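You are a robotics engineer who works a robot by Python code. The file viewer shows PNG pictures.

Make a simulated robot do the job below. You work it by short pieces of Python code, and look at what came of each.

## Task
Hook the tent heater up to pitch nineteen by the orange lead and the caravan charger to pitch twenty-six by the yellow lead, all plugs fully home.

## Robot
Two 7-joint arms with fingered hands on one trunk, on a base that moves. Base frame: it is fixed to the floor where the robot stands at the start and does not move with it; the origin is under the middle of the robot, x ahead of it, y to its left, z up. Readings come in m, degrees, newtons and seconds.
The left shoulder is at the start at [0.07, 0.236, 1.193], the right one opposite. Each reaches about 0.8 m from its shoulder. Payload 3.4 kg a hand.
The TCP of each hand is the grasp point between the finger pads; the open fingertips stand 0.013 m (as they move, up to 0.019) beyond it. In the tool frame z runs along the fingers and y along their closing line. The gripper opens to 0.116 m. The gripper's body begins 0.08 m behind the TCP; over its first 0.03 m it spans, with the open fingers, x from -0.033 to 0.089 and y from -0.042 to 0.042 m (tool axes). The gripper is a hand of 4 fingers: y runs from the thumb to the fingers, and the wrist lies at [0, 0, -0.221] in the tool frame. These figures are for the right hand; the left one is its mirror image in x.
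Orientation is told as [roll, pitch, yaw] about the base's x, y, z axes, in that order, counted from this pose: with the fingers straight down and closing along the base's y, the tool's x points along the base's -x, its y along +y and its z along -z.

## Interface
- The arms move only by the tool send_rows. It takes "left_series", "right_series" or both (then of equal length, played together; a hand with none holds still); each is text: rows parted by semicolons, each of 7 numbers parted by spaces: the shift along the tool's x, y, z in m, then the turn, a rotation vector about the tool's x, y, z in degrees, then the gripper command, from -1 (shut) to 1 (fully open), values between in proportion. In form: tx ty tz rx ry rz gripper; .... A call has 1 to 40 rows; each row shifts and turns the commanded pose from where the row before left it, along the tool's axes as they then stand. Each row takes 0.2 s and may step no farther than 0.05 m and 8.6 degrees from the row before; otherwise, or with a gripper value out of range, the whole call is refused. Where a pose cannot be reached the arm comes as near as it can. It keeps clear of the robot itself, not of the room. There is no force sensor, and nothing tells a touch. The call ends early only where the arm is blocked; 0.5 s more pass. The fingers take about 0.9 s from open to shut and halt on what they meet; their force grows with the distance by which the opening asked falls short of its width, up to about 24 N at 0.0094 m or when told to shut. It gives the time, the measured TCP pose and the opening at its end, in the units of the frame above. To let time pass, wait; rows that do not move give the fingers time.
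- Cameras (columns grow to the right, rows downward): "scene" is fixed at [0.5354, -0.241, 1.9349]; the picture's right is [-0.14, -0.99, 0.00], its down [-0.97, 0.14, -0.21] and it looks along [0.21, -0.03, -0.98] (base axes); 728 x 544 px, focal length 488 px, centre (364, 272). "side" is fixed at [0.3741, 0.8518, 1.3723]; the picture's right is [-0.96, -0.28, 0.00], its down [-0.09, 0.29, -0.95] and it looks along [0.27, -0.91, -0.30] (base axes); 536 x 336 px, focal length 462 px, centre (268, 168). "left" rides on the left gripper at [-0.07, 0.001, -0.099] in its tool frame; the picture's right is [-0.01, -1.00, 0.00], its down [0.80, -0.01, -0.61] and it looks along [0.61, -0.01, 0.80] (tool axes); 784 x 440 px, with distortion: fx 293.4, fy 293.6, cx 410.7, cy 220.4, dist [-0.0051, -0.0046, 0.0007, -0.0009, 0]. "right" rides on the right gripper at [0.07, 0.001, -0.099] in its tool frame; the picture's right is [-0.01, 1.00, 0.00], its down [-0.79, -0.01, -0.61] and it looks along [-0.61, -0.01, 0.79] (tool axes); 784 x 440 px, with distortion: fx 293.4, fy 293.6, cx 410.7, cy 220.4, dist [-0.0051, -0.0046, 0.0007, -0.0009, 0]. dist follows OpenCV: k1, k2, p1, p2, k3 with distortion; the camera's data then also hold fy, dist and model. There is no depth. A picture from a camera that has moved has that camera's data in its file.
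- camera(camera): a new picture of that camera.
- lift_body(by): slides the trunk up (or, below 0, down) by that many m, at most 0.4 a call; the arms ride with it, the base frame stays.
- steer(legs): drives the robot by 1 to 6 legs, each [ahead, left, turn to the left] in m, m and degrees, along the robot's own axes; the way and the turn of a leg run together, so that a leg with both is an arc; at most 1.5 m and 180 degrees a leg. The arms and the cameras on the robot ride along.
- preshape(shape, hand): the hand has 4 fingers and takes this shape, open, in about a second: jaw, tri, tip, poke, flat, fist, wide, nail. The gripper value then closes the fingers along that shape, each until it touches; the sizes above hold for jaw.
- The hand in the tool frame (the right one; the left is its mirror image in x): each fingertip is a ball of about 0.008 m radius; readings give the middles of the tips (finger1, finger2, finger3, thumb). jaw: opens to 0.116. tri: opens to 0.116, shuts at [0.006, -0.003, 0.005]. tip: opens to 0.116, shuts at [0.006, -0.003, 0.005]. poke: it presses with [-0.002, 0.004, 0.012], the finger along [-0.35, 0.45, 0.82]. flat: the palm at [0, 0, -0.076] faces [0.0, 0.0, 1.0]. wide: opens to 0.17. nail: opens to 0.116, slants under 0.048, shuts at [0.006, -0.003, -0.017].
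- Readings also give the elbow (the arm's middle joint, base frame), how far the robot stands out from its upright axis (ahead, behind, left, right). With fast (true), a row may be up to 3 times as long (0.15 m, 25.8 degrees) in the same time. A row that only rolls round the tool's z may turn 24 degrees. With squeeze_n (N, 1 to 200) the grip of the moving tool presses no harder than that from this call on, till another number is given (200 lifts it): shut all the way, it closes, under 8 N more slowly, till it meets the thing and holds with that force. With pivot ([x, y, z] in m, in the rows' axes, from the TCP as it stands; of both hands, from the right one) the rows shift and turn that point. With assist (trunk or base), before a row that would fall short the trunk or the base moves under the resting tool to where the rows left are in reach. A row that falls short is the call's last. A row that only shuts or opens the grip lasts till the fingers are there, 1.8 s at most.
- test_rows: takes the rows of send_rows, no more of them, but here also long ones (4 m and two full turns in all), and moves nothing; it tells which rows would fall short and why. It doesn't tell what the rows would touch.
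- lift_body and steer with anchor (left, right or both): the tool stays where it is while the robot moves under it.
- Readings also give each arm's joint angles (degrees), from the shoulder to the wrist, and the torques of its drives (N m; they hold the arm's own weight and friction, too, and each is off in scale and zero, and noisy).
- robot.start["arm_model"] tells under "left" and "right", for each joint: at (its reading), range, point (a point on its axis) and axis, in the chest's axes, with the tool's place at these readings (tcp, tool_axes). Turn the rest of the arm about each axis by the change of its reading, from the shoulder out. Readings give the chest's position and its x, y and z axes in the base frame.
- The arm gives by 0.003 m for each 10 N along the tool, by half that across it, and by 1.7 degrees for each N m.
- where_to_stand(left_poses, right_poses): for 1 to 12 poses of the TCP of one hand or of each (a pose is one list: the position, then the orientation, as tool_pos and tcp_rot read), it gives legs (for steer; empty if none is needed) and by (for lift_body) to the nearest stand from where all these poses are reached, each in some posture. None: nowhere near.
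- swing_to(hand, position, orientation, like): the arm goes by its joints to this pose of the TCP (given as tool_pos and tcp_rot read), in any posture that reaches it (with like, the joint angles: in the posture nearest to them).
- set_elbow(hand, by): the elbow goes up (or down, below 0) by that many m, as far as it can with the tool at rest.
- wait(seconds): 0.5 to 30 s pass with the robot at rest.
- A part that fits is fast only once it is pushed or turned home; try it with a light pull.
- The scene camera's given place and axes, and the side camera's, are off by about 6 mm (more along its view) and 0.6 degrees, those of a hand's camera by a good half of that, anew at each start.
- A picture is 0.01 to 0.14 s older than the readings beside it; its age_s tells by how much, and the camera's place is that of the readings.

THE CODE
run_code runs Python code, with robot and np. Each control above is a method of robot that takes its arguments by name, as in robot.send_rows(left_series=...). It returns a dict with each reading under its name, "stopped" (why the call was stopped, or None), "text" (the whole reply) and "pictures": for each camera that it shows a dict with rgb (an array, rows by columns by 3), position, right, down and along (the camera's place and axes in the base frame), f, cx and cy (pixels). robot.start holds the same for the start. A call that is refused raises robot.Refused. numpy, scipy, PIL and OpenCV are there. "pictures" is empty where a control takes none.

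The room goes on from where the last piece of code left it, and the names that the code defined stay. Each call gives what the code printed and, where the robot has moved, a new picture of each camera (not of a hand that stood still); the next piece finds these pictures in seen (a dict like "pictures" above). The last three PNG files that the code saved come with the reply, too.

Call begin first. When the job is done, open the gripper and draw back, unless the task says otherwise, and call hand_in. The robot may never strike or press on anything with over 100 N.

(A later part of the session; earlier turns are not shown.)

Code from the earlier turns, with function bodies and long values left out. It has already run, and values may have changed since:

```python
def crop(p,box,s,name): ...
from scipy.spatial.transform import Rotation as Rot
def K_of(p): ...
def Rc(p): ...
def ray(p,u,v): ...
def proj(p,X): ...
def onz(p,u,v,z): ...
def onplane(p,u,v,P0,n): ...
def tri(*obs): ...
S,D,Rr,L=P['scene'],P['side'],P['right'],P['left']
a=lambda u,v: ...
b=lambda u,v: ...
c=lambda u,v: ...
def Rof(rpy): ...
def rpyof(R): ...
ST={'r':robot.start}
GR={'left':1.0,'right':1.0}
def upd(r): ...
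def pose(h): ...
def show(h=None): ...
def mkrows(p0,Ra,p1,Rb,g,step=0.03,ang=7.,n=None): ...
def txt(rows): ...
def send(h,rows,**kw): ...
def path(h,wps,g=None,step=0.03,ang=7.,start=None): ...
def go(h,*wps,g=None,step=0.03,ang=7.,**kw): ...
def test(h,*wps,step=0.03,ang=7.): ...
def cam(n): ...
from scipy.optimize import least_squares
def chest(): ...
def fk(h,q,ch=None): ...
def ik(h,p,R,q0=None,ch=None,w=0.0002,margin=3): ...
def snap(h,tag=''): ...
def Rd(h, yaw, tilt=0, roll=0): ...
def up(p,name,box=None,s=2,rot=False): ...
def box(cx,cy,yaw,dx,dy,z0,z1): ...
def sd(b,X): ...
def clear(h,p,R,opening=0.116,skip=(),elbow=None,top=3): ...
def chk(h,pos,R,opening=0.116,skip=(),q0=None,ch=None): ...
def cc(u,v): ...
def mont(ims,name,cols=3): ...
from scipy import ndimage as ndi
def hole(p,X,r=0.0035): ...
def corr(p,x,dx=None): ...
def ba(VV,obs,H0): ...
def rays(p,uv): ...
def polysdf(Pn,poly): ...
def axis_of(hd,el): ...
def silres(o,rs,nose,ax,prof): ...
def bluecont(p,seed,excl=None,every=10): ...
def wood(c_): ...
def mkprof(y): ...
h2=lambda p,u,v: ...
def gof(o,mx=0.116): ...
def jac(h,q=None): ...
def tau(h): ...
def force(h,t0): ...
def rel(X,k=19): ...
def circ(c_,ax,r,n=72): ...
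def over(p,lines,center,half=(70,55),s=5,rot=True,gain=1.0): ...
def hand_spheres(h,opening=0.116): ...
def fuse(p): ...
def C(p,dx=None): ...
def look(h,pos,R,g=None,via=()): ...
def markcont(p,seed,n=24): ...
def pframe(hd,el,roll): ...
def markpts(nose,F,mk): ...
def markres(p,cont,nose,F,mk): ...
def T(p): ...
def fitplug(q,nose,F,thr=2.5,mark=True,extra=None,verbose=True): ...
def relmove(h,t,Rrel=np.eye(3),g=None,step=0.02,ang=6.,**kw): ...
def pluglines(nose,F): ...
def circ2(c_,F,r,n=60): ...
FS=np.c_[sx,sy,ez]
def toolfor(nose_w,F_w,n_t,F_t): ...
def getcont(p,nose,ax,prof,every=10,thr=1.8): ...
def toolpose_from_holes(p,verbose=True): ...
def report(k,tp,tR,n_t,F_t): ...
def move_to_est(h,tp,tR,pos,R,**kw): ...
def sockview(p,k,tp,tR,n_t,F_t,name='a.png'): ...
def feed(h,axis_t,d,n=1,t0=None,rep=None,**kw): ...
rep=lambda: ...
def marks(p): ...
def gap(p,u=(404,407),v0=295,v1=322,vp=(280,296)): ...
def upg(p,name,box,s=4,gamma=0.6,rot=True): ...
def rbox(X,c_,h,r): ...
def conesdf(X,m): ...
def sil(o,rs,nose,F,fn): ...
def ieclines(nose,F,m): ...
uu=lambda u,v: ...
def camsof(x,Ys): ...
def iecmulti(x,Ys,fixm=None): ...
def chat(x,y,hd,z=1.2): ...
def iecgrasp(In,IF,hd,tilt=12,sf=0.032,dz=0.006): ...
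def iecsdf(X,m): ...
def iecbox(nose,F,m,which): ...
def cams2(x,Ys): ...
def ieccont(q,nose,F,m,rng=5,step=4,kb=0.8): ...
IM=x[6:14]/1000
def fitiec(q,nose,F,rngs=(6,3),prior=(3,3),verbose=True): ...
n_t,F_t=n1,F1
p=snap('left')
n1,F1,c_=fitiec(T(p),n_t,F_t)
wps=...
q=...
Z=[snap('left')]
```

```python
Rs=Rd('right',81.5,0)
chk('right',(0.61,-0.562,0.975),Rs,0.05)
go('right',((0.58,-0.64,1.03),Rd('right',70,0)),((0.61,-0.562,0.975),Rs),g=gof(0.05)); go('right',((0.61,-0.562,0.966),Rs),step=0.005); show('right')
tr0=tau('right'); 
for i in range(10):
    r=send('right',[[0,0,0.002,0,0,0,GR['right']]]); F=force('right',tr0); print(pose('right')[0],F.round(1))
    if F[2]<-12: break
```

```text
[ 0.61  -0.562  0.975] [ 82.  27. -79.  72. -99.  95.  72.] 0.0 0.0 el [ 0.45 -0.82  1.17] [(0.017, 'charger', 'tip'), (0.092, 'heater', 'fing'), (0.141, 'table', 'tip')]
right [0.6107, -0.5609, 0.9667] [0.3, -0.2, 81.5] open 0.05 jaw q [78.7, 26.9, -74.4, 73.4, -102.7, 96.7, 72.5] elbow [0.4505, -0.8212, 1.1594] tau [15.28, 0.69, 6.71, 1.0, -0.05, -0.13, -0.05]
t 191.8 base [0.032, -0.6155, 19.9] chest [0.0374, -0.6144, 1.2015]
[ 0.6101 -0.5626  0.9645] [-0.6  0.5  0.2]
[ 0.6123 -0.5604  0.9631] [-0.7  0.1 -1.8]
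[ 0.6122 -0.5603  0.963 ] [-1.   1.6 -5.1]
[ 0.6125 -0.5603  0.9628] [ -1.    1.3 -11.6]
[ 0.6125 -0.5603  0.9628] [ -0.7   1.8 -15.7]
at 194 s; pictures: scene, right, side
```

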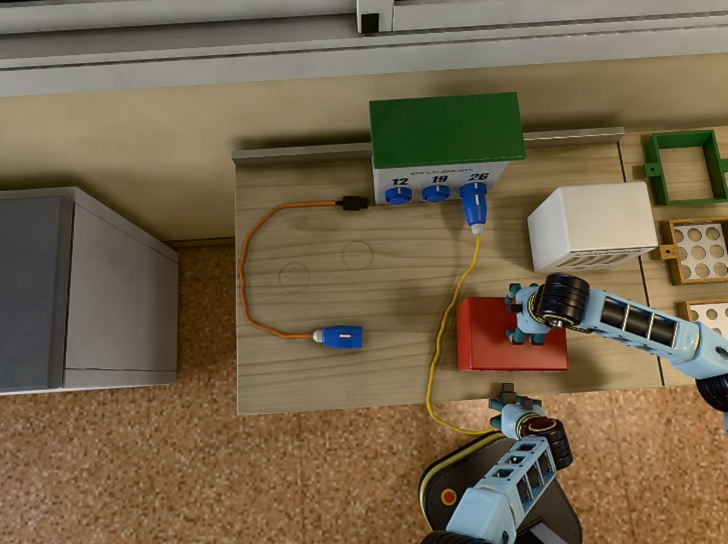

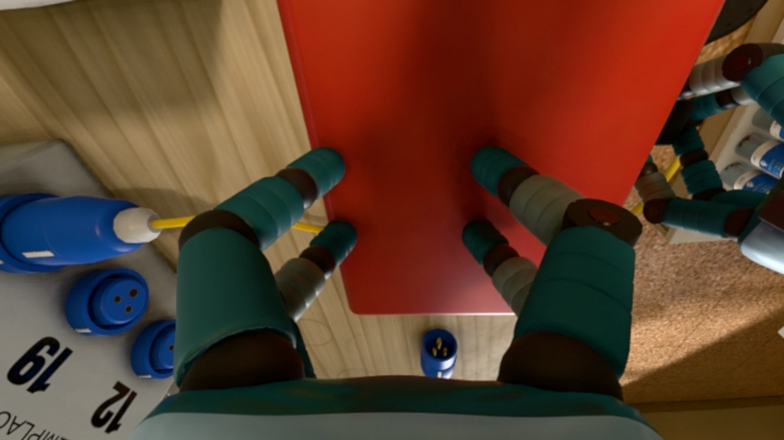

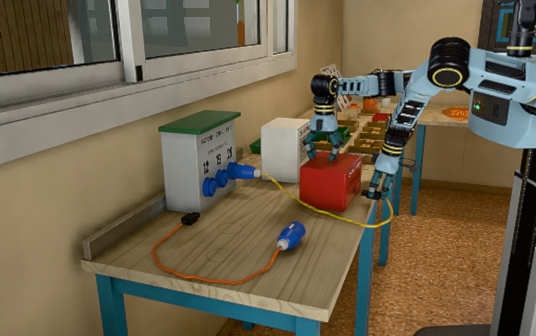

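```python
Z.append(snap('left'))
Z.append(look('left',(0.425,-0.555,0.85),Rd('left',-6,22)))
Z.append(look('left',(0.44,-0.515,0.855),Rd('left',-22,5)))
Z.append(look('left',(0.435,-0.535,0.858),Rd('left',-8.5,12)))
def rectpts(c_,F,w,h_): return np.array([c_+F@np.array([0,y,z]) for y,z in ((w/2,h_/2),(-w/2,h_/2),(-w/2,-h_/2),(w/2,-h_/2))])
def framepts(q,c_,F,w,h_,rng=4,sides=(0,1,2,3),fr=(0.15,0.85),mode='ridge'):
    uv=proj(q,rectpts(c_,F,w,h_)); im=q['rgb'].astype(np.float32); cen=uv.mean(0); out=[]; ts=np.arange(-rng,rng+0.01,0.1)
    for k in sides:
        A,B=uv[k],uv[(k+1)%4]; t=(B-A)/np.linalg.norm(B-A); n_=np.array([-t[1],t[0]]); n_*=np.sign(n_@((A+B)/2-cen))
        for f_ in np.linspace(*fr,7):
            xy=A+(B-A)*f_+ts[:,None]*n_
            if mode=='ridge':
                g=ndi.map_coordinates(im[...,2],[xy[:,1],xy[:,0]],order=3); j=g.argmax()
                if g[j]-max(g[0],g[-1])<15 or j<12 or j>len(ts)-12: continue
                w_=np.clip(g-(g[j]+max(g[0],g[-1]))/2,0,None); out.append(np.r_[(xy*w_[:,None]).sum(0)/w_.sum(),k])
            else:
                g=ndi.map_coordinates(im[...,2],[xy[:,1],xy[:,0]],order=1); lo,hi=g[:5].mean(),g[-5:].mean()
                if hi-lo<25: continue
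                th=(lo+hi)/2; j=np.where((g[:-1]<th)&(g[1:]>=th))[0]
                if len(j)!=1: continue
                j=j[0]; out.append(np.r_[xy[j]+(xy[j+1]-xy[j])*(th-g[j])/(g[j+1]-g[j]),k])
    return np.array(out)
def frameres(q,pts,c_,F,w,h_):
    uv=proj(q,rectpts(c_,F,w,h_)); k=pts[:,2].astype(int); A=uv[k];B=uv[(k+1)%4]; t=B-A; t/=np.linalg.norm(t,axis=1)[:,None]; d=pts[:,:2]-A; return d[:,0]*t[:,1]-d[:,1]*t[:,0]
u2=lambda u,v:(560-u/3.5-0.5,400-v/3.5-0.5)
cz=[C(p) for p in Z]
Cn=np.array([tri((cz[0],*u2(*a_)),(cz[1],*u2(*b_)))[0] for a_,b_ in [((506,325),(458,316)),((631,299),(609,316)),((625,381),(605,406)),((508,409),(461,406))]]); print(Cn)
def inletfit(Zs,x,mode='ridge',rngs=(6,4)):
    x=np.r_[x,np.zeros(6*len(Zs))]+1e-3
    cams=lambda x:[C(p,np.r_[x[6+6*i:9+6*i]/1000,np.radians(x[9+6*i:12+6*i])]) for i,p in enumerate(Zs)]
    for rng in rngs:
        pts=[framepts(q,x[:3]/1000,pframe(x[3],0,0),x[4]/1000,x[5]/1000,rng,mode=mode) for q in cams(x)]
        def f(x):
            d=x[6:].reshape(-1,6); return np.concatenate([frameres(q,pt,x[:3]/1000,pframe(x[3],0,0),x[4]/1000,x[5]/1000)/0.15 for q,pt in zip(cams(x),pts)]+[(d[:,:3]/0.6).ravel(),(d[:,3:]/0.1).ravel()])
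        so=least_squares(f,x,loss='soft_l1'); x=so.x
    print([len(p_) for p_ in pts],x[:6].round(2),'rms',np.sqrt(np.mean(so.fun**2)).round(2),'sig',np.sqrt(np.diag(np.linalg.inv(so.jac.T@so.jac)))[:6].round(2)); print(x[6:].reshape(-1,6).round(2))
    return x,cams(x)
xc,cs=inletfit(Z,np.r_[Cn.mean(0)*1000,-8.5,26,19])
mont([over(q,[rectpts(xc[:3]/1000,pframe(xc[3],0,0),xc[4]/1000,xc[5]/1000)[[0,1,2,3,0]]],xc[:3]/1000,half=(50,40),s=5,gain=1.5) for q in cs],'a.png')
```

```text
[[ 0.5077 -0.5332  0.8678]
 [ 0.5038 -0.5578  0.868 ]
 [ 0.5043 -0.5581  0.8514]
 [ 0.5071 -0.533   0.8517]]
[28, 28, 28, 28, 28, 28] [ 504.88 -545.02  859.9    -8.12   25.     16.81] rms 0.68 sig [1.17 0.39 0.66 0.22 0.19 0.13]
[[-0.25 -0.22 -0.6   0.01  0.04 -0.  ]
 [-0.23  0.24  0.67 -0.01  0.01  0.  ]
 [ 0.36  0.07 -0.36 -0.01 -0.01 -0.  ]
 [ 0.32 -0.16 -0.38  0.02 -0.01 -0.01]
 [ 0.28  0.32  0.24 -0.06 -0.01  0.02]
 [-0.54 -0.23  0.51 -0.02  0.02 -0.01]]
at 201 s; pictures: scene, left, side, a.png
```

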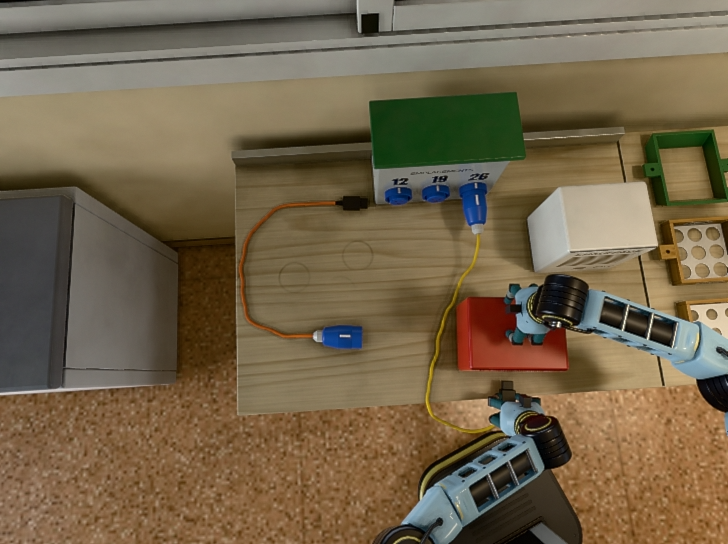

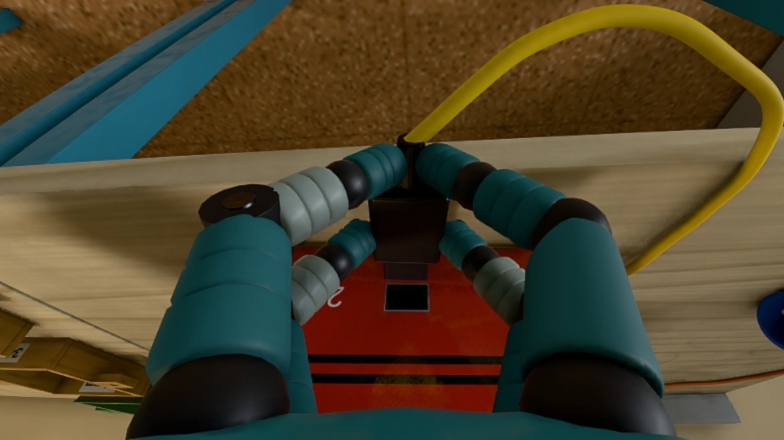

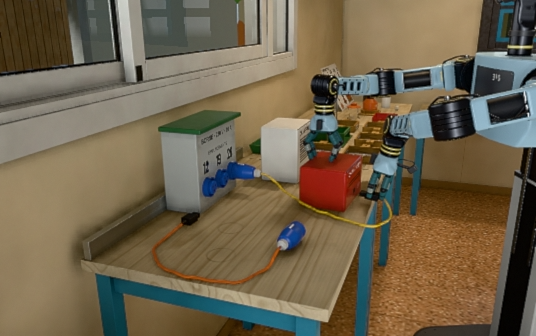

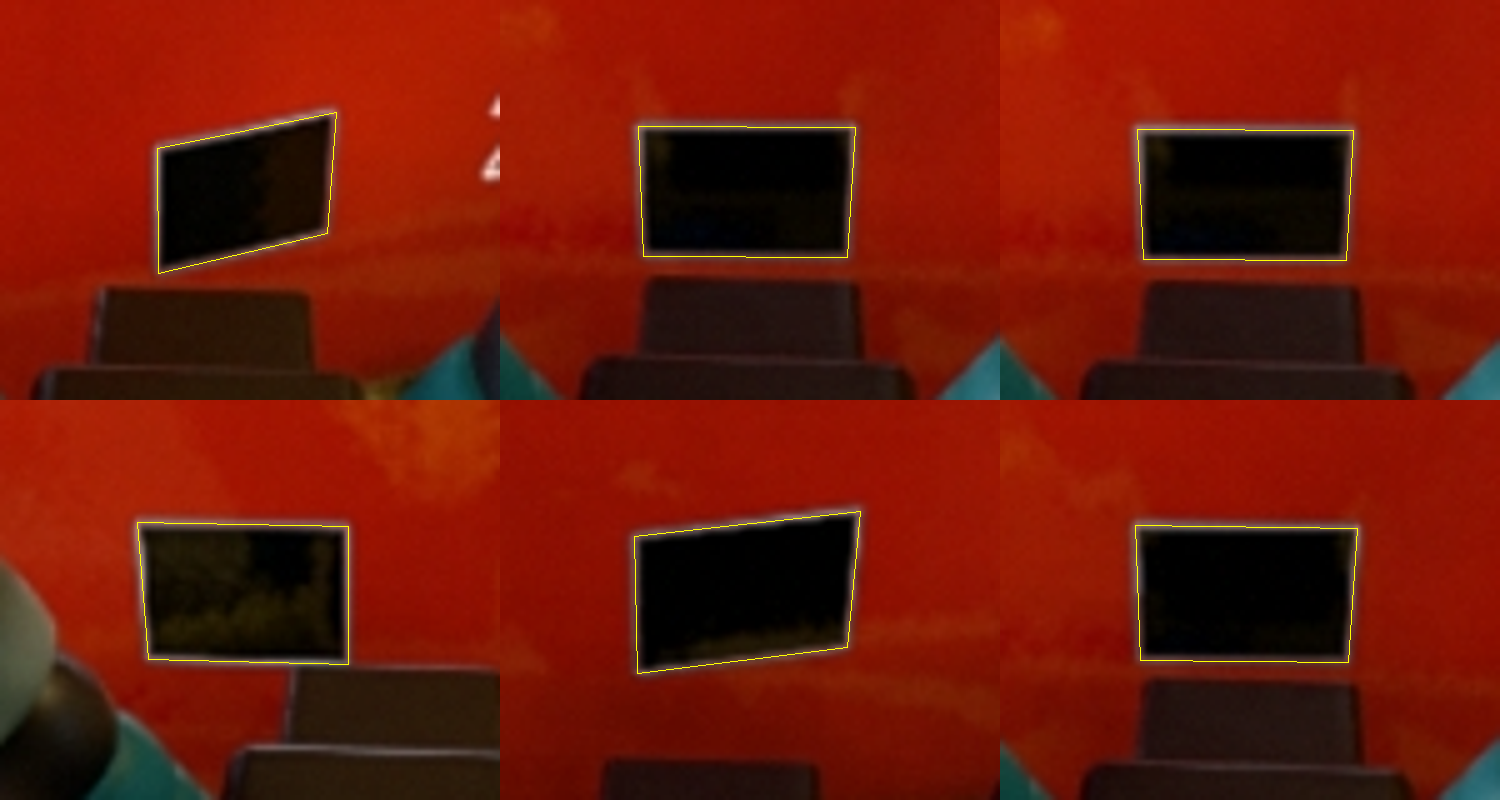

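```python
IC=xc[:3]/1000; IFr=pframe(-8.25,0,0); IW,IH=xc[4]/1000,xc[5]/1000
def toolpose_from_frame(p,sides=(0,1,2,3),prior_pose=None,sp=0.7,mode='ridge',fr=(0.15,0.85)):
    qt=T(p)
    if prior_pose is None:
        q0=C(p); R=Rc(q0)@Rc(qt).T; pos=q0['position']-R@qt['position']
    else: pos,R=prior_pose
    def camw(x):
        R_=Rot.from_rotvec(np.radians(x[3:])).as_matrix()@R; p_=pos+x[:3]/1000; q=dict(qt); q['position']=p_+R_@qt['position']; q['right'],q['down'],q['along']=(R_@Rc(qt)).T; return q,p_,R_
    x=np.zeros(6)+1e-3
    for rng in (5,3):
        pts=framepts(camw(x)[0],IC,IFr,IW,IH,rng,sides,fr=fr,mode=mode)
        so=least_squares(lambda x:np.r_[frameres(camw(x)[0],pts,IC,IFr,IW,IH)/0.15,x[:3]/sp,x[3:]/0.12],x,loss='soft_l1'); x=so.x
    print('frame n',len(pts),'dx',x.round(2),'rms',np.sqrt(np.mean(so.fun**2)).round(2)); return camw(x)[1:]
def ireport(tp,tR,n_t,F_t):
    d=IFr.T@(tp+tR@n_t-IC)*1000; a_=np.degrees(Rot.from_matrix(IFr.T@tR@F_t).as_rotvec()); print('nose (along,left,up) mm',d.round(2),'roll,pitch,yaw',a_.round(2)); return d,a_
def iview(p,tp,tR,n_t,F_t,name='a.png'):
    over(T(p),[(rectpts(IC,IFr,IW,IH)[[0,1,2,3,0]]-tp)@tR,iecbox(n_t,F_t,IM,0)[[6,2,3,7]],iecbox(n_t,F_t,IM,1)[[6,2,3,7]]],(407,255),half=(70,60),s=8,gain=2.2).save(name)
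p=Z[-1]; n1,F1,c_=fitiec(T(p),n_t,F_t,rngs=(4,3),prior=(0.4,0.7)); print(n1,n_t,np.degrees(Rot.from_matrix(F_t.T@F1).as_rotvec()))
tp,tR=toolpose_from_frame(p); ireport(tp,tR,n1,F1); n_t,F_t=n1,F1
pos,R=toolfor(IC-IFr[:,0]*0.015,IFr,n_t,F_t); move_to_est('left',tp,tR,pos,R,step=0.005)
pos2,R=toolfor(IC-IFr[:,0]*0.004,IFr,n_t,F_t); move_to_est('left',pos,R,pos2,R,step=0.004); upd(robot.wait(seconds=0.5))
p=snap('left'); t0=tau('left'); n1,F1,c_=fitiec(T(p),n_t,F_t,rngs=(3,2),prior=(0.4,0.7)); print(n1,n_t,np.degrees(Rot.from_matrix(F_t.T@F1).as_rotvec()))
tp,tR=toolpose_from_frame(p,sides=(0,1,3),prior_pose=(pos2,R),sp=0.4); ireport(tp,tR,n_t,F_t); ireport(*pose('left'),n_t,F_t); iview(p,tp,tR,n_t,F_t); show(); print('press',force('right',tr0))
```

```text
iec n 70 rms 0.49 sig [0.22 0.06 0.21 0.3  0.25 0.07]
[0.05   0.0005 0.0159] [0.0489 0.0001 0.0179] [ 0.6493 -4.1603 -0.179 ]
frame n 28 dx [-0.58 -0.21  0.54 -0.01  0.03 -0.02] rms 0.72
nose (along,left,up) mm [-19.95  -0.8   -6.6 ] roll,pitch,yaw [-0.01 -4.28 -1.35]
iec n 38 rms 0.55 sig [0.3  0.1  0.28 0.65 0.36 0.11]
[0.0498 0.0003 0.0158] [0.05   0.0005 0.0159] [-0.3701 -0.1015  0.299 ]
frame n 8 dx [ 0.19 -0.19  0.41 -0.01 -0.02 -0.01] rms 0.59
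nose (along,left,up) mm [-3.78 -0.17  0.43] roll,pitch,yaw [-0.01 -0.03 -0.01]
nose (along,left,up) mm [-2.58 -0.65  0.44] roll,pitch,yaw [ 0.16 -0.18  0.11]
left [0.451, -0.5383, 0.8691] [0.1, 8.0, 172.8] open 0.021 jaw q [81.8, 6.4, -102.1, 90.5, -105.6, 73.0, 150.9] elbow [0.2741, -0.2731, 1.1627] tau [14.57, -0.25, 5.64, 0.67, -0.07, -0.04, 0.02]
right [0.6115, -0.5606, 0.9642] [-0.2, 0.0, 81.6] open 0.0501 jaw q [78.8, 26.5, -75.6, 72.5, -102.7, 95.7, 72.1] elbow [0.4512, -0.8182, 1.1616] tau [6.86, 0.42, 1.97, 0.46, 0.29, -0.17, 0.02]
t 203.4 base [0.0321, -0.6155, 19.9] chest [0.0342, -0.6139, 1.2051]
press [ -1.2338   0.7803 -16.442 ]
at 203 s; pictures: scene, left, side, a.png
```

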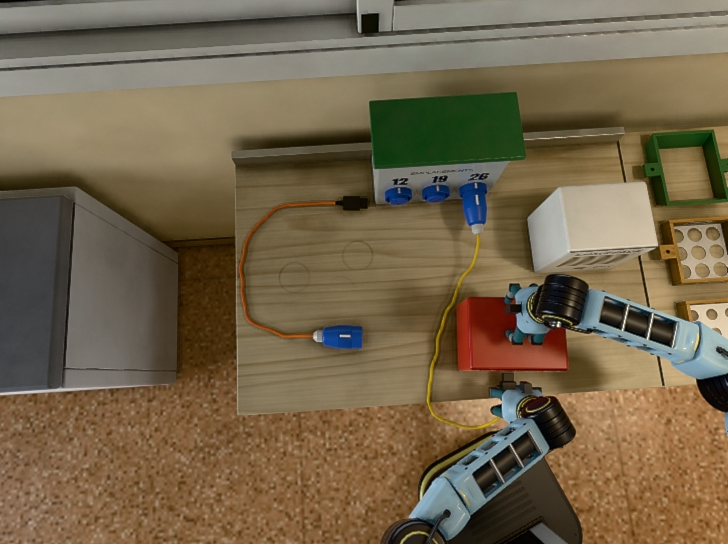

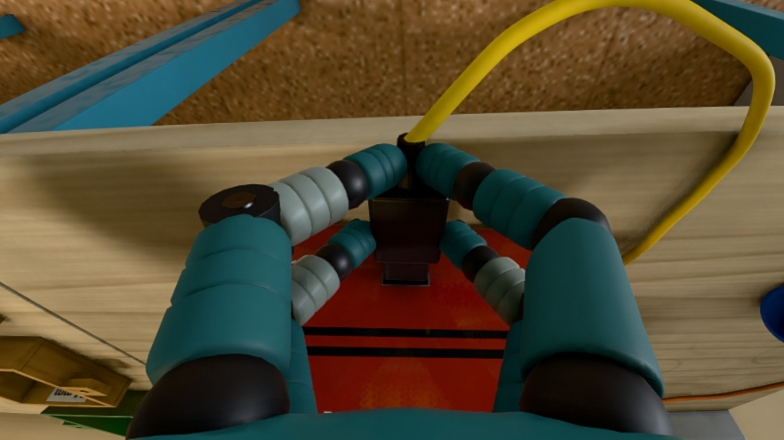

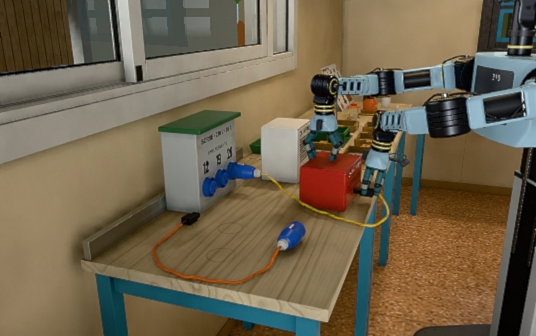

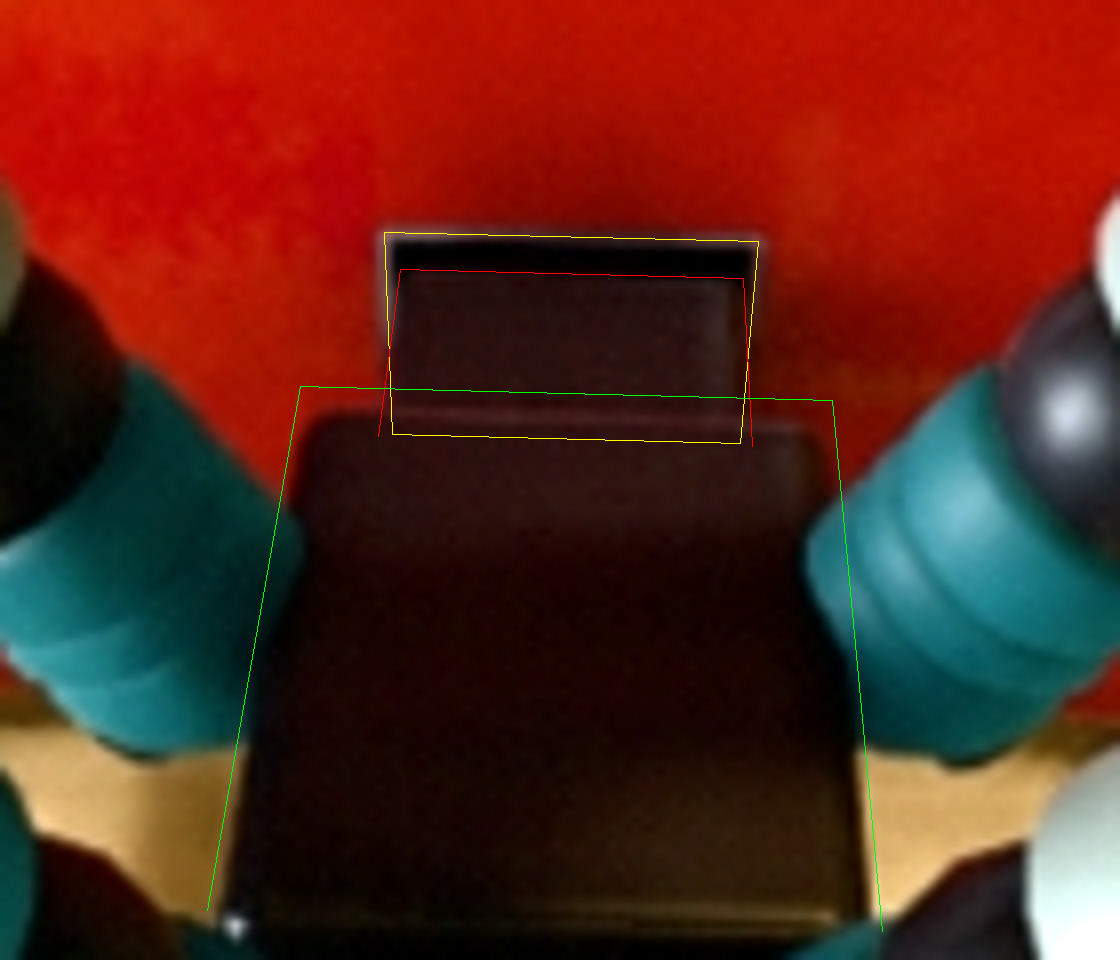

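```python
def feed(h,axis_t,d,n=1,t0=None,rep=None,Fr=None,**kw):
    Fr=FS if Fr is None else Fr
    rows=[list(axis_t*d/n)+[0,0,0,GR[h]]]*n; r=send(h,rows,**kw)
    F=force(h,t0) if t0 is not None else np.zeros(3); tp,tR=pose(h)
    print('F(along,left,up)',(Fr.T@F).round(1),ST['r'][h+'_tcp_rot'],'open',ST['r'][h+'_opening'],rep() if rep else '')
    return Fr.T@F,r
irep=lambda:(IFr.T@(pose('left')[0]+pose('left')[1]@n_t-IC)*1000).round(1)
cmd=-0.0036; SN=[]
for i in range(8):
    F,r=feed('left',F_t[:,0],0.002,1,t0,irep,IFr); cmd+=0.002; SN.append(snap('left'))
    if abs(F[0])>4 or r['stopped']: break
print(cmd); pos,R=toolfor(IC+IFr[:,0]*cmd,IFr,n_t,F_t); iview(SN[-1],pos,R,n_t,F_t)
```

```text
F(along,left,up) [ 0.4 -0.4 -0.8] [0.1, 8.0, 172.8] open 0.021 [-0.9 -0.2  1.6]
F(along,left,up) [-0.  -0.3 -0.4] [0.1, 8.0, 172.8] open 0.021 [ 1.  -1.1 -0.6]
F(along,left,up) [ 0.8 -0.5  0. ] [0.1, 8.0, 172.9] open 0.021 [ 2.7 -0.7 -0.6]
F(along,left,up) [ 1.5 -0.8  1.5] [0.1, 7.9, 172.9] open 0.0209 [ 4.3 -1.1 -1.6]
F(along,left,up) [ 3.3 -0.9  1.8] [0.3, 7.9, 172.8] open 0.0209 [ 6.6 -1.4 -0.4]
F(along,left,up) [3.3 0.3 2.2] [0.1, 8.0, 172.7] open 0.0209 [ 8.6  0.4 -0.7]
F(along,left,up) [ 3.5 -0.4  0.9] [0.1, 8.0, 172.7] open 0.0209 [10.2  0.7 -0.6]
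F(along,left,up) [4.2 0.1 0.5] [0.1, 8.0, 172.7] open 0.0209 [11.9 -0.5 -1.9]
0.012400000000000001
at 209 s; pictures: scene, left, side, a.png
```

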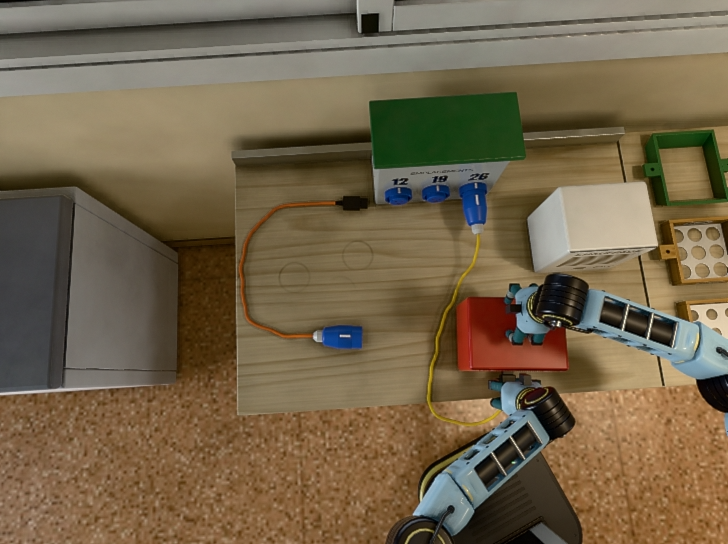

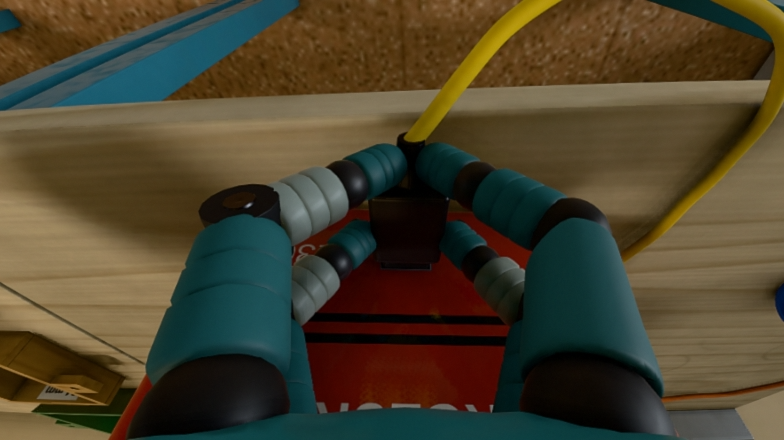

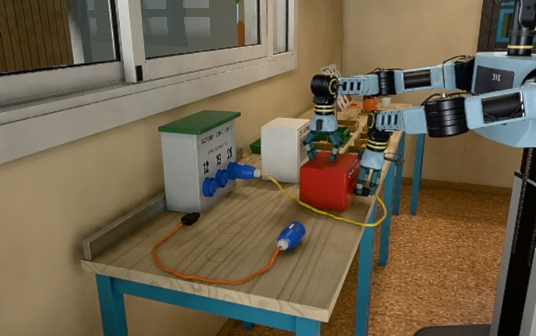

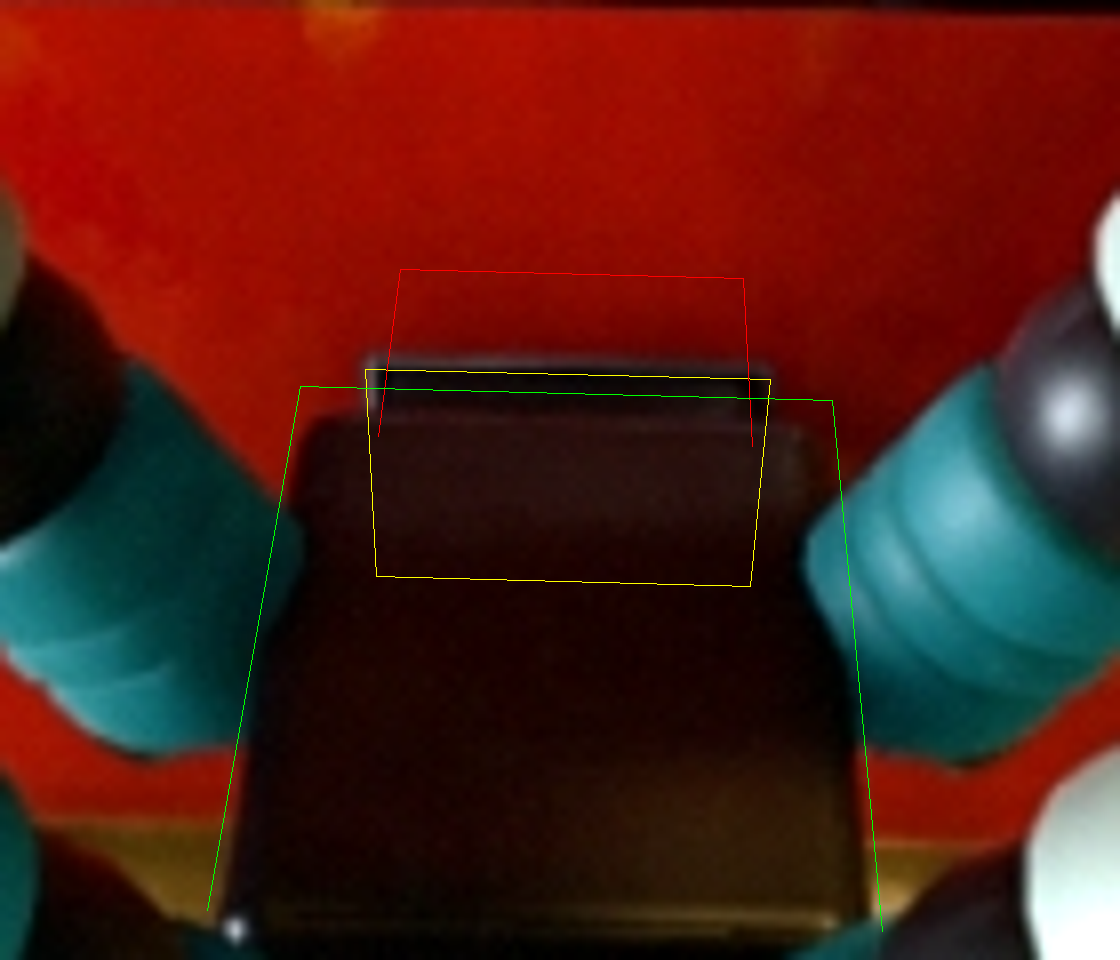

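```python
def stripe(p,v0,v1,u=(395,420),ch=0):
    g=p['rgb'][v0:v1,u[0]:u[1],ch].astype(float).mean(1); w=np.clip(np.percentile(g,80)*0.7-g,0,None); return round(float((w*np.arange(v0,v1)).sum()/w.sum()),2)
print([stripe(p_,326,362) for p_ in SN[-3:]])
sc0=cam('scene')
for i in range(10):
    F,r=feed('left',F_t[:,0],0.002,1,t0,irep,IFr); cmd+=0.002; SN.append(snap('left')); print('   cmd',round(cmd,4),stripe(SN[-1],324,352),'right F',force('right',tr0).round(1))
    if abs(F[0])>15 or r['stopped']: break
pos,R=toolfor(IC+IFr[:,0]*0.018,IFr,n_t,F_t); iview(SN[-1],pos,R,n_t,F_t)
```

```text
[341.71, 339.85, 339.04]
F(along,left,up) [ 6.6 -0.3  3.6] [0.2, 7.9, 172.9] open 0.0209 [11.9  0.1  0.3]
   cmd 0.0144 336.82 right F [ -2.    2.1 -15.8]
F(along,left,up) [ 9.4 -0.6  2.3] [0.2, 7.8, 172.9] open 0.0209 [13.6 -1.2 -0.6]
   cmd 0.0164 336.3 right F [ -2.8   2.3 -15.8]
F(along,left,up) [12.5 -0.8  2.8] [0.2, 7.6, 172.8] open 0.0209 [14.8 -0.1  0.5]
   cmd 0.0184 335.29 right F [ -2.9   3.4 -14.5]
F(along,left,up) [9.7 0.7 3.1] [0.2, 7.6, 172.8] open 0.0206 [18.5 -0.1 -1. ]
   cmd 0.0204 332.0 right F [ -2.4   2.3 -14.7]
F(along,left,up) [10.9  0.8  2.9] [0.3, 7.5, 172.8] open 0.0204 [18.6 -0.6 -1.2]
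   cmd 0.0224 330.62 right F [ -1.7   2.2 -14.2]
F(along,left,up) [12.2  0.4  3.3] [0.3, 7.5, 172.6] open 0.0204 [20.8 -0.6 -0.9]
   cmd 0.0244 330.23 right F [ -2.5   1.5 -14.9]
F(along,left,up) [10.9 -0.4  3. ] [0.1, 7.5, 172.7] open 0.0204 [22.  -0.5 -1.1]
   cmd 0.0264 329.91 right F [ -2.2   1.  -14.1]
F(along,left,up) [13.1 -0.9  1.1] [0.1, 7.4, 172.7] open 0.0204 [23.7 -0.1 -1.5]
   cmd 0.0284 330.12 right F [ -2.1   1.8 -15.4]
F(along,left,up) [14.3 -0.5  1.2] [0.1, 7.4, 172.8] open 0.0204 [26.1  0.5 -1.1]
   cmd 0.0304 330.16 right F [ -3.3   1.6 -13.9]
F(along,left,up) [14.  -0.7  0.4] [0.1, 7.4, 172.7] open 0.0204 [27.4  0.3 -0.7]
   cmd 0.0324 330.09 right F [ -2.5   1.2 -13.3]
at 216 s; pictures: scene, left, side, a.png
```

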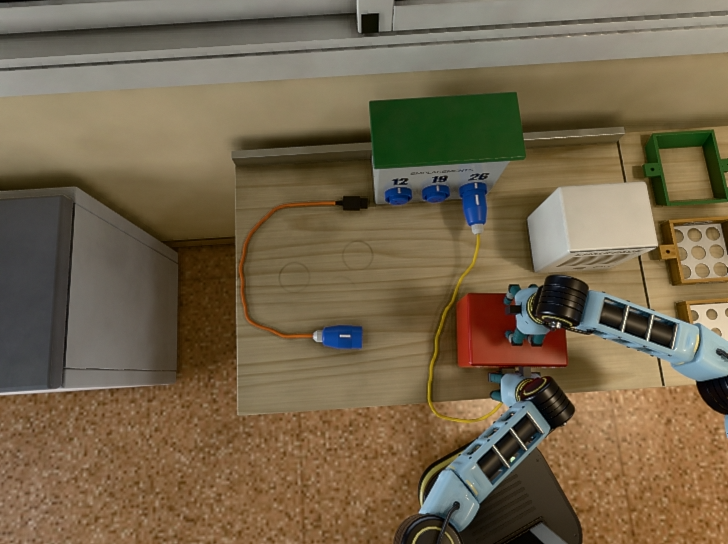

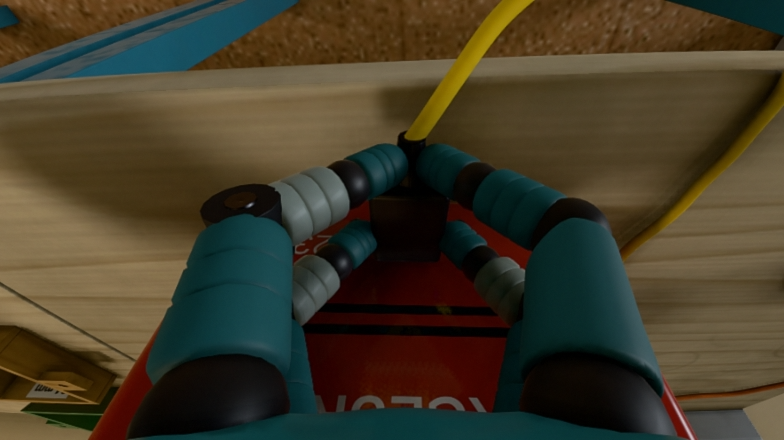

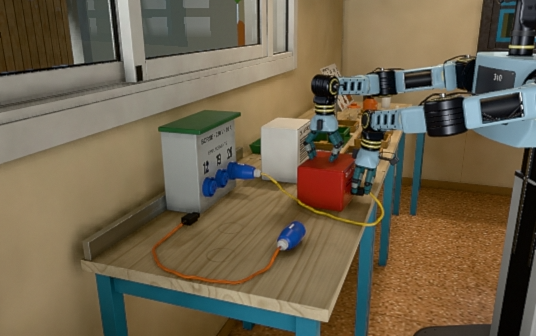

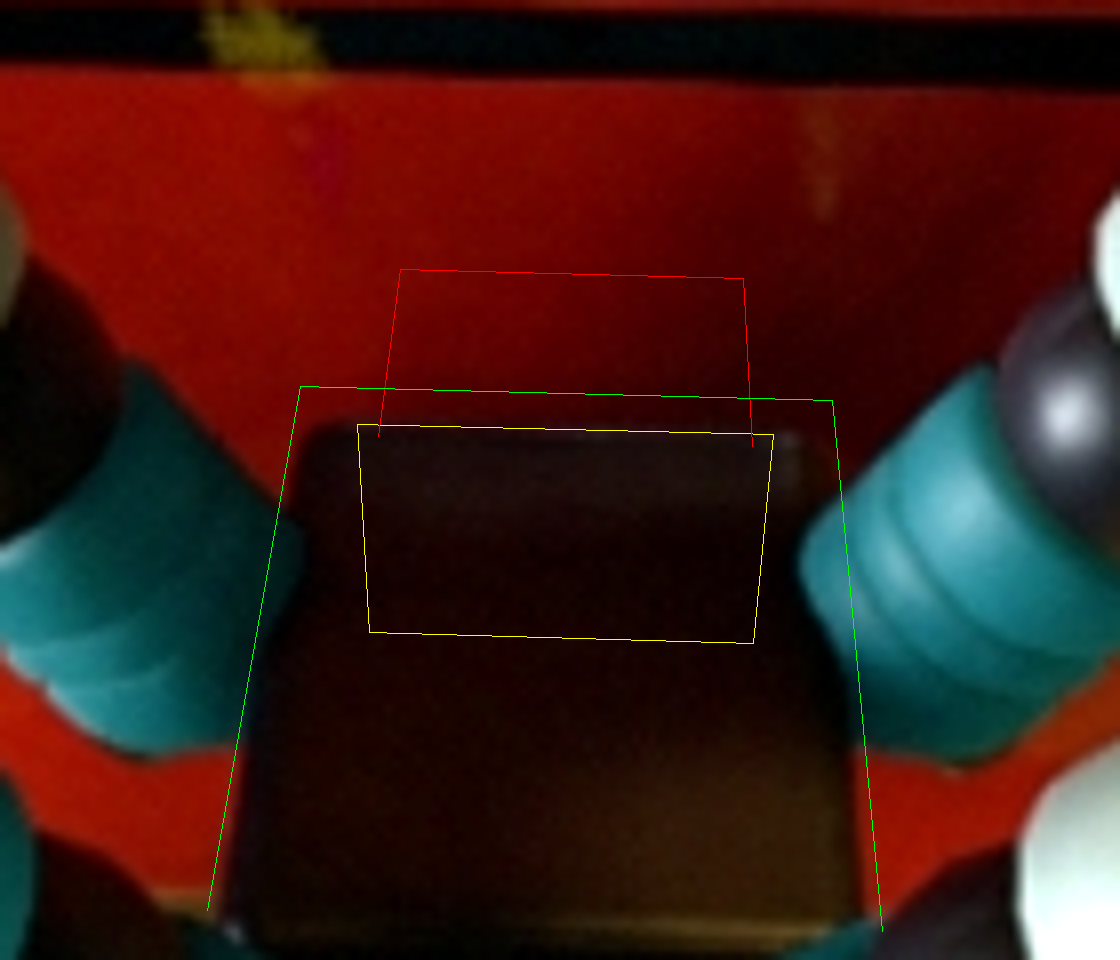

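```python
F,r=feed('left',F_t[:,0],-0.004,2,t0,irep,IFr); print(stripe(snap('left'),322,345))
relmove('right',[0,0,-0.05],step=0.01)
for i in range(4):
    F,r=feed('left',F_t[:,0],-0.0035,2,t0,irep,IFr); SN.append(snap('left')); print('   ',stripe(SN[-1],322,345))
    if stripe(SN[-1],322,345)>332: break
iview(SN[-1],pos,R,n_t,F_t)
sc=cam('scene'); mont([upg(S,None,(440,280,590,400),s=4,gamma=1,rot=False),upg(sc,None,(440,280,590,400),s=4,gamma=1,rot=False)],'b.png',2)
```

```text
F(along,left,up) [ 4.7 -0.4  2.4] [0.1, 7.6, 172.8] open 0.0206 [27.1 -0.1  0.4]
330.51
F(along,left,up) [ 1.2 -0.3  0. ] [0.2, 7.7, 172.8] open 0.0205 [26.8 -0.1  0.1]
    331.57
F(along,left,up) [-6.  -0.7 -2. ] [0.2, 8.0, 172.9] open 0.0203 [26.6  1.3 -0.4]
    333.0
at 221 s; pictures: scene, right, side, a.png, b.png
```

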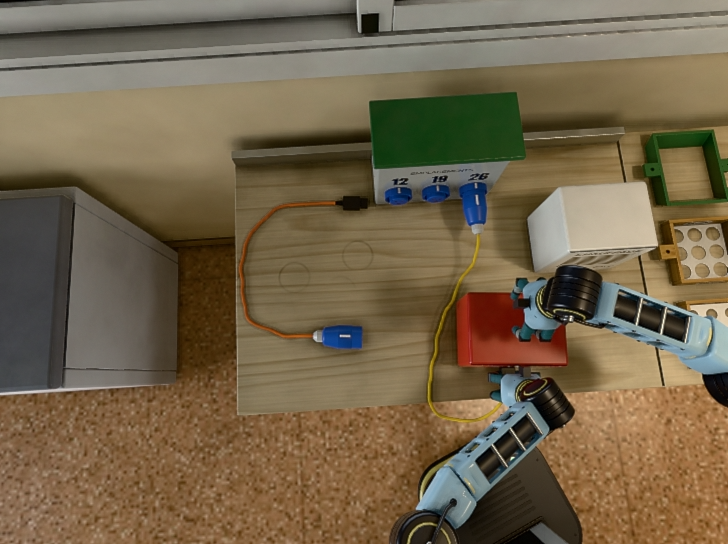

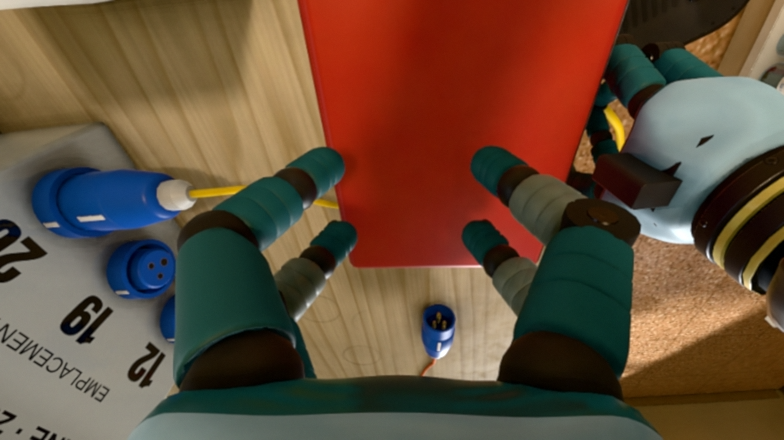

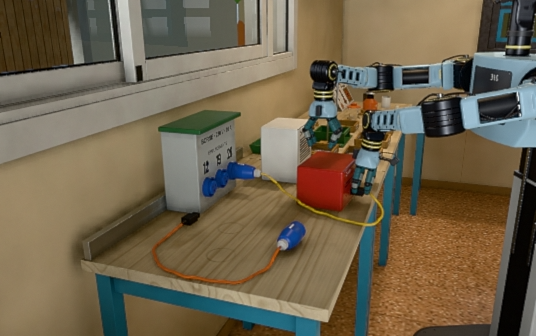

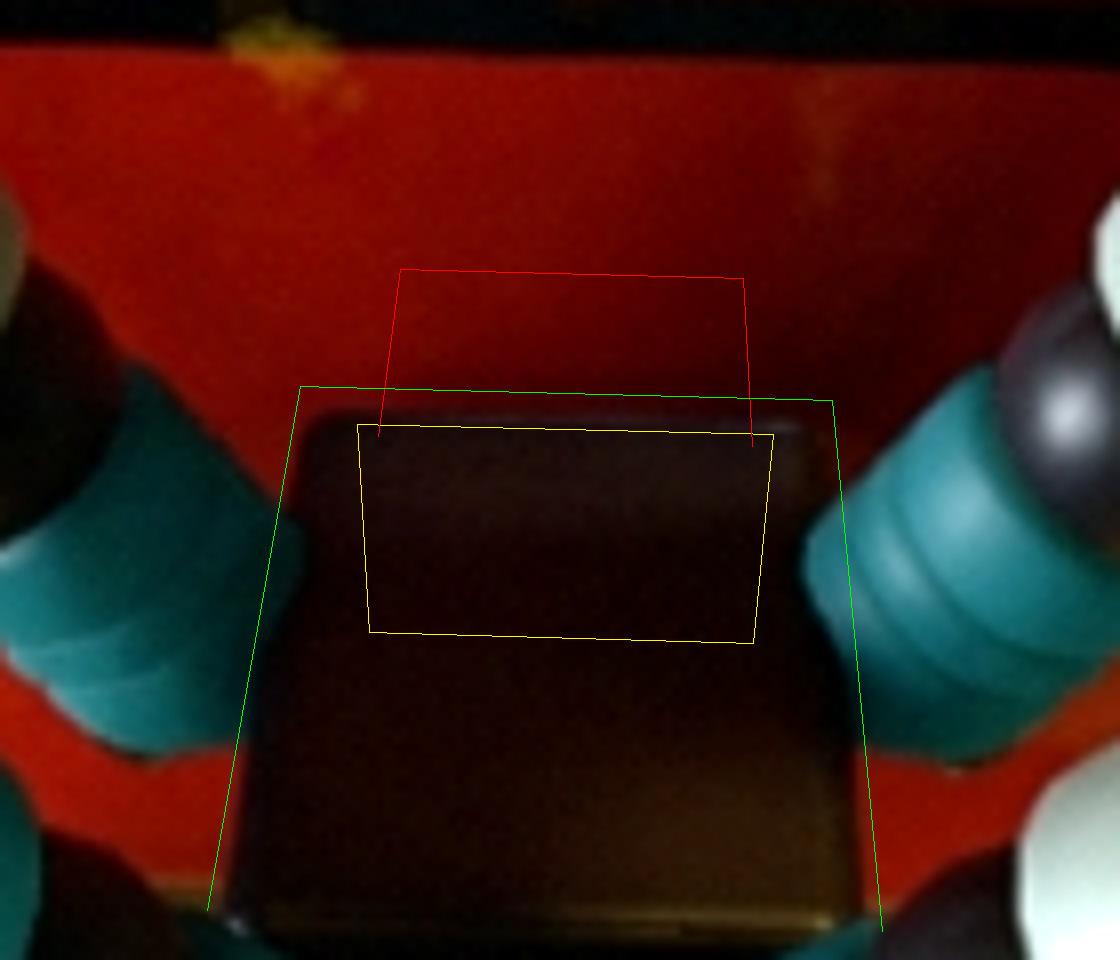

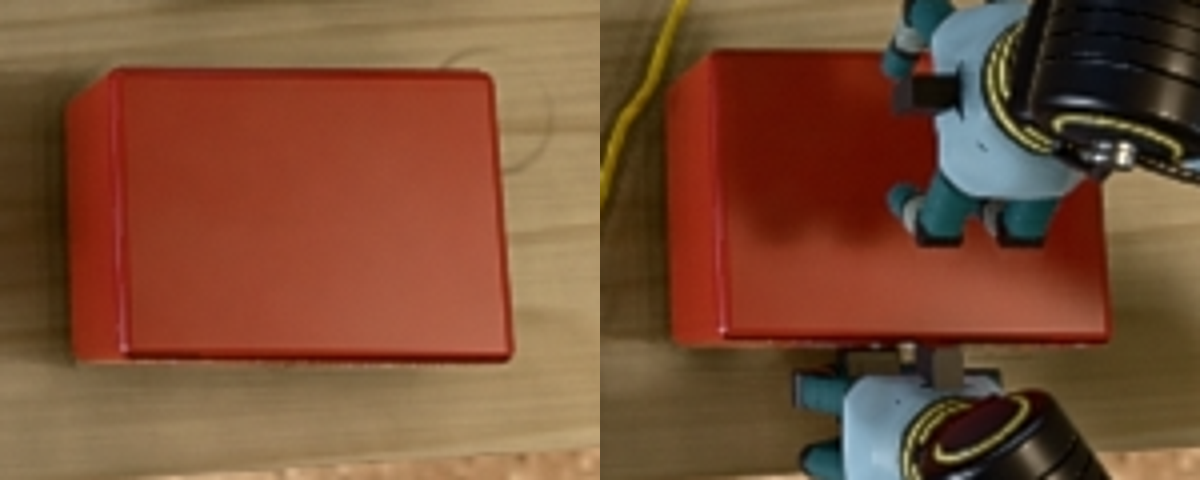

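```python
F,r=feed('left',F_t[:,0],0.0075,3,t0,irep,IFr); print(stripe(snap('left'),322,345))
F,r=feed('left',F_t[:,0],-0.0035,2,t0,irep,IFr); print(stripe(snap('left'),322,345))
for o in (0.025,0.045): send('left',[[0]*6+[gof(o)]])
relmove('left',Rd('left',-8,8).T@np.array([-0.012,0.002,0.04]),step=0.01); show('left')
go('right',((0.60,-0.68,1.07),Rd('right',70,0)))
chk('left',(0.455,-0.51,0.925),Rd('left',-60,10))
pA=look('left',(0.45,-0.51,0.925),Rd('left',-60,10),g=1,via=[((0.44,-0.535,0.925),Rd('left',-10,10))])
upg(pA,'a.png',(260,60,560,280),s=4,gamma=0.6)
```

```text
F(along,left,up) [ 6.1 -0.7  1.6] [0.1, 7.6, 172.9] open 0.0202 [28.4  0.1 -0.5]
332.1
F(along,left,up) [ 2.3 -0.4 -0.4] [0.2, 7.7, 172.8] open 0.0202 [28.2 -0.  -0.5]
332.47
left [0.4697, -0.5405, 0.9082] [0.3, 7.9, 172.8] open 0.0453 jaw q [85.0, 5.5, -98.1, 88.6, -101.8, 76.8, 148.3] elbow [0.2762, -0.2813, 1.1746] tau [15.26, -0.83, 5.78, -0.05, -0.02, 0.05, -0.02]
t 226.5 base [0.032, -0.6155, 19.9] chest [0.037, -0.6149, 1.2038]
[ 0.455 -0.51   0.925] [ 86.  16. -96.  95. -94.  73.  89.] 0.0 0.0 el [ 0.26 -0.23  1.18] [(-0.011, 'charger', 'tip'), (0.088, 'table', 'tip'), (0.251, 'heater', 'tip')]
at 232 s; pictures: scene, right, left, side, a.png
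```

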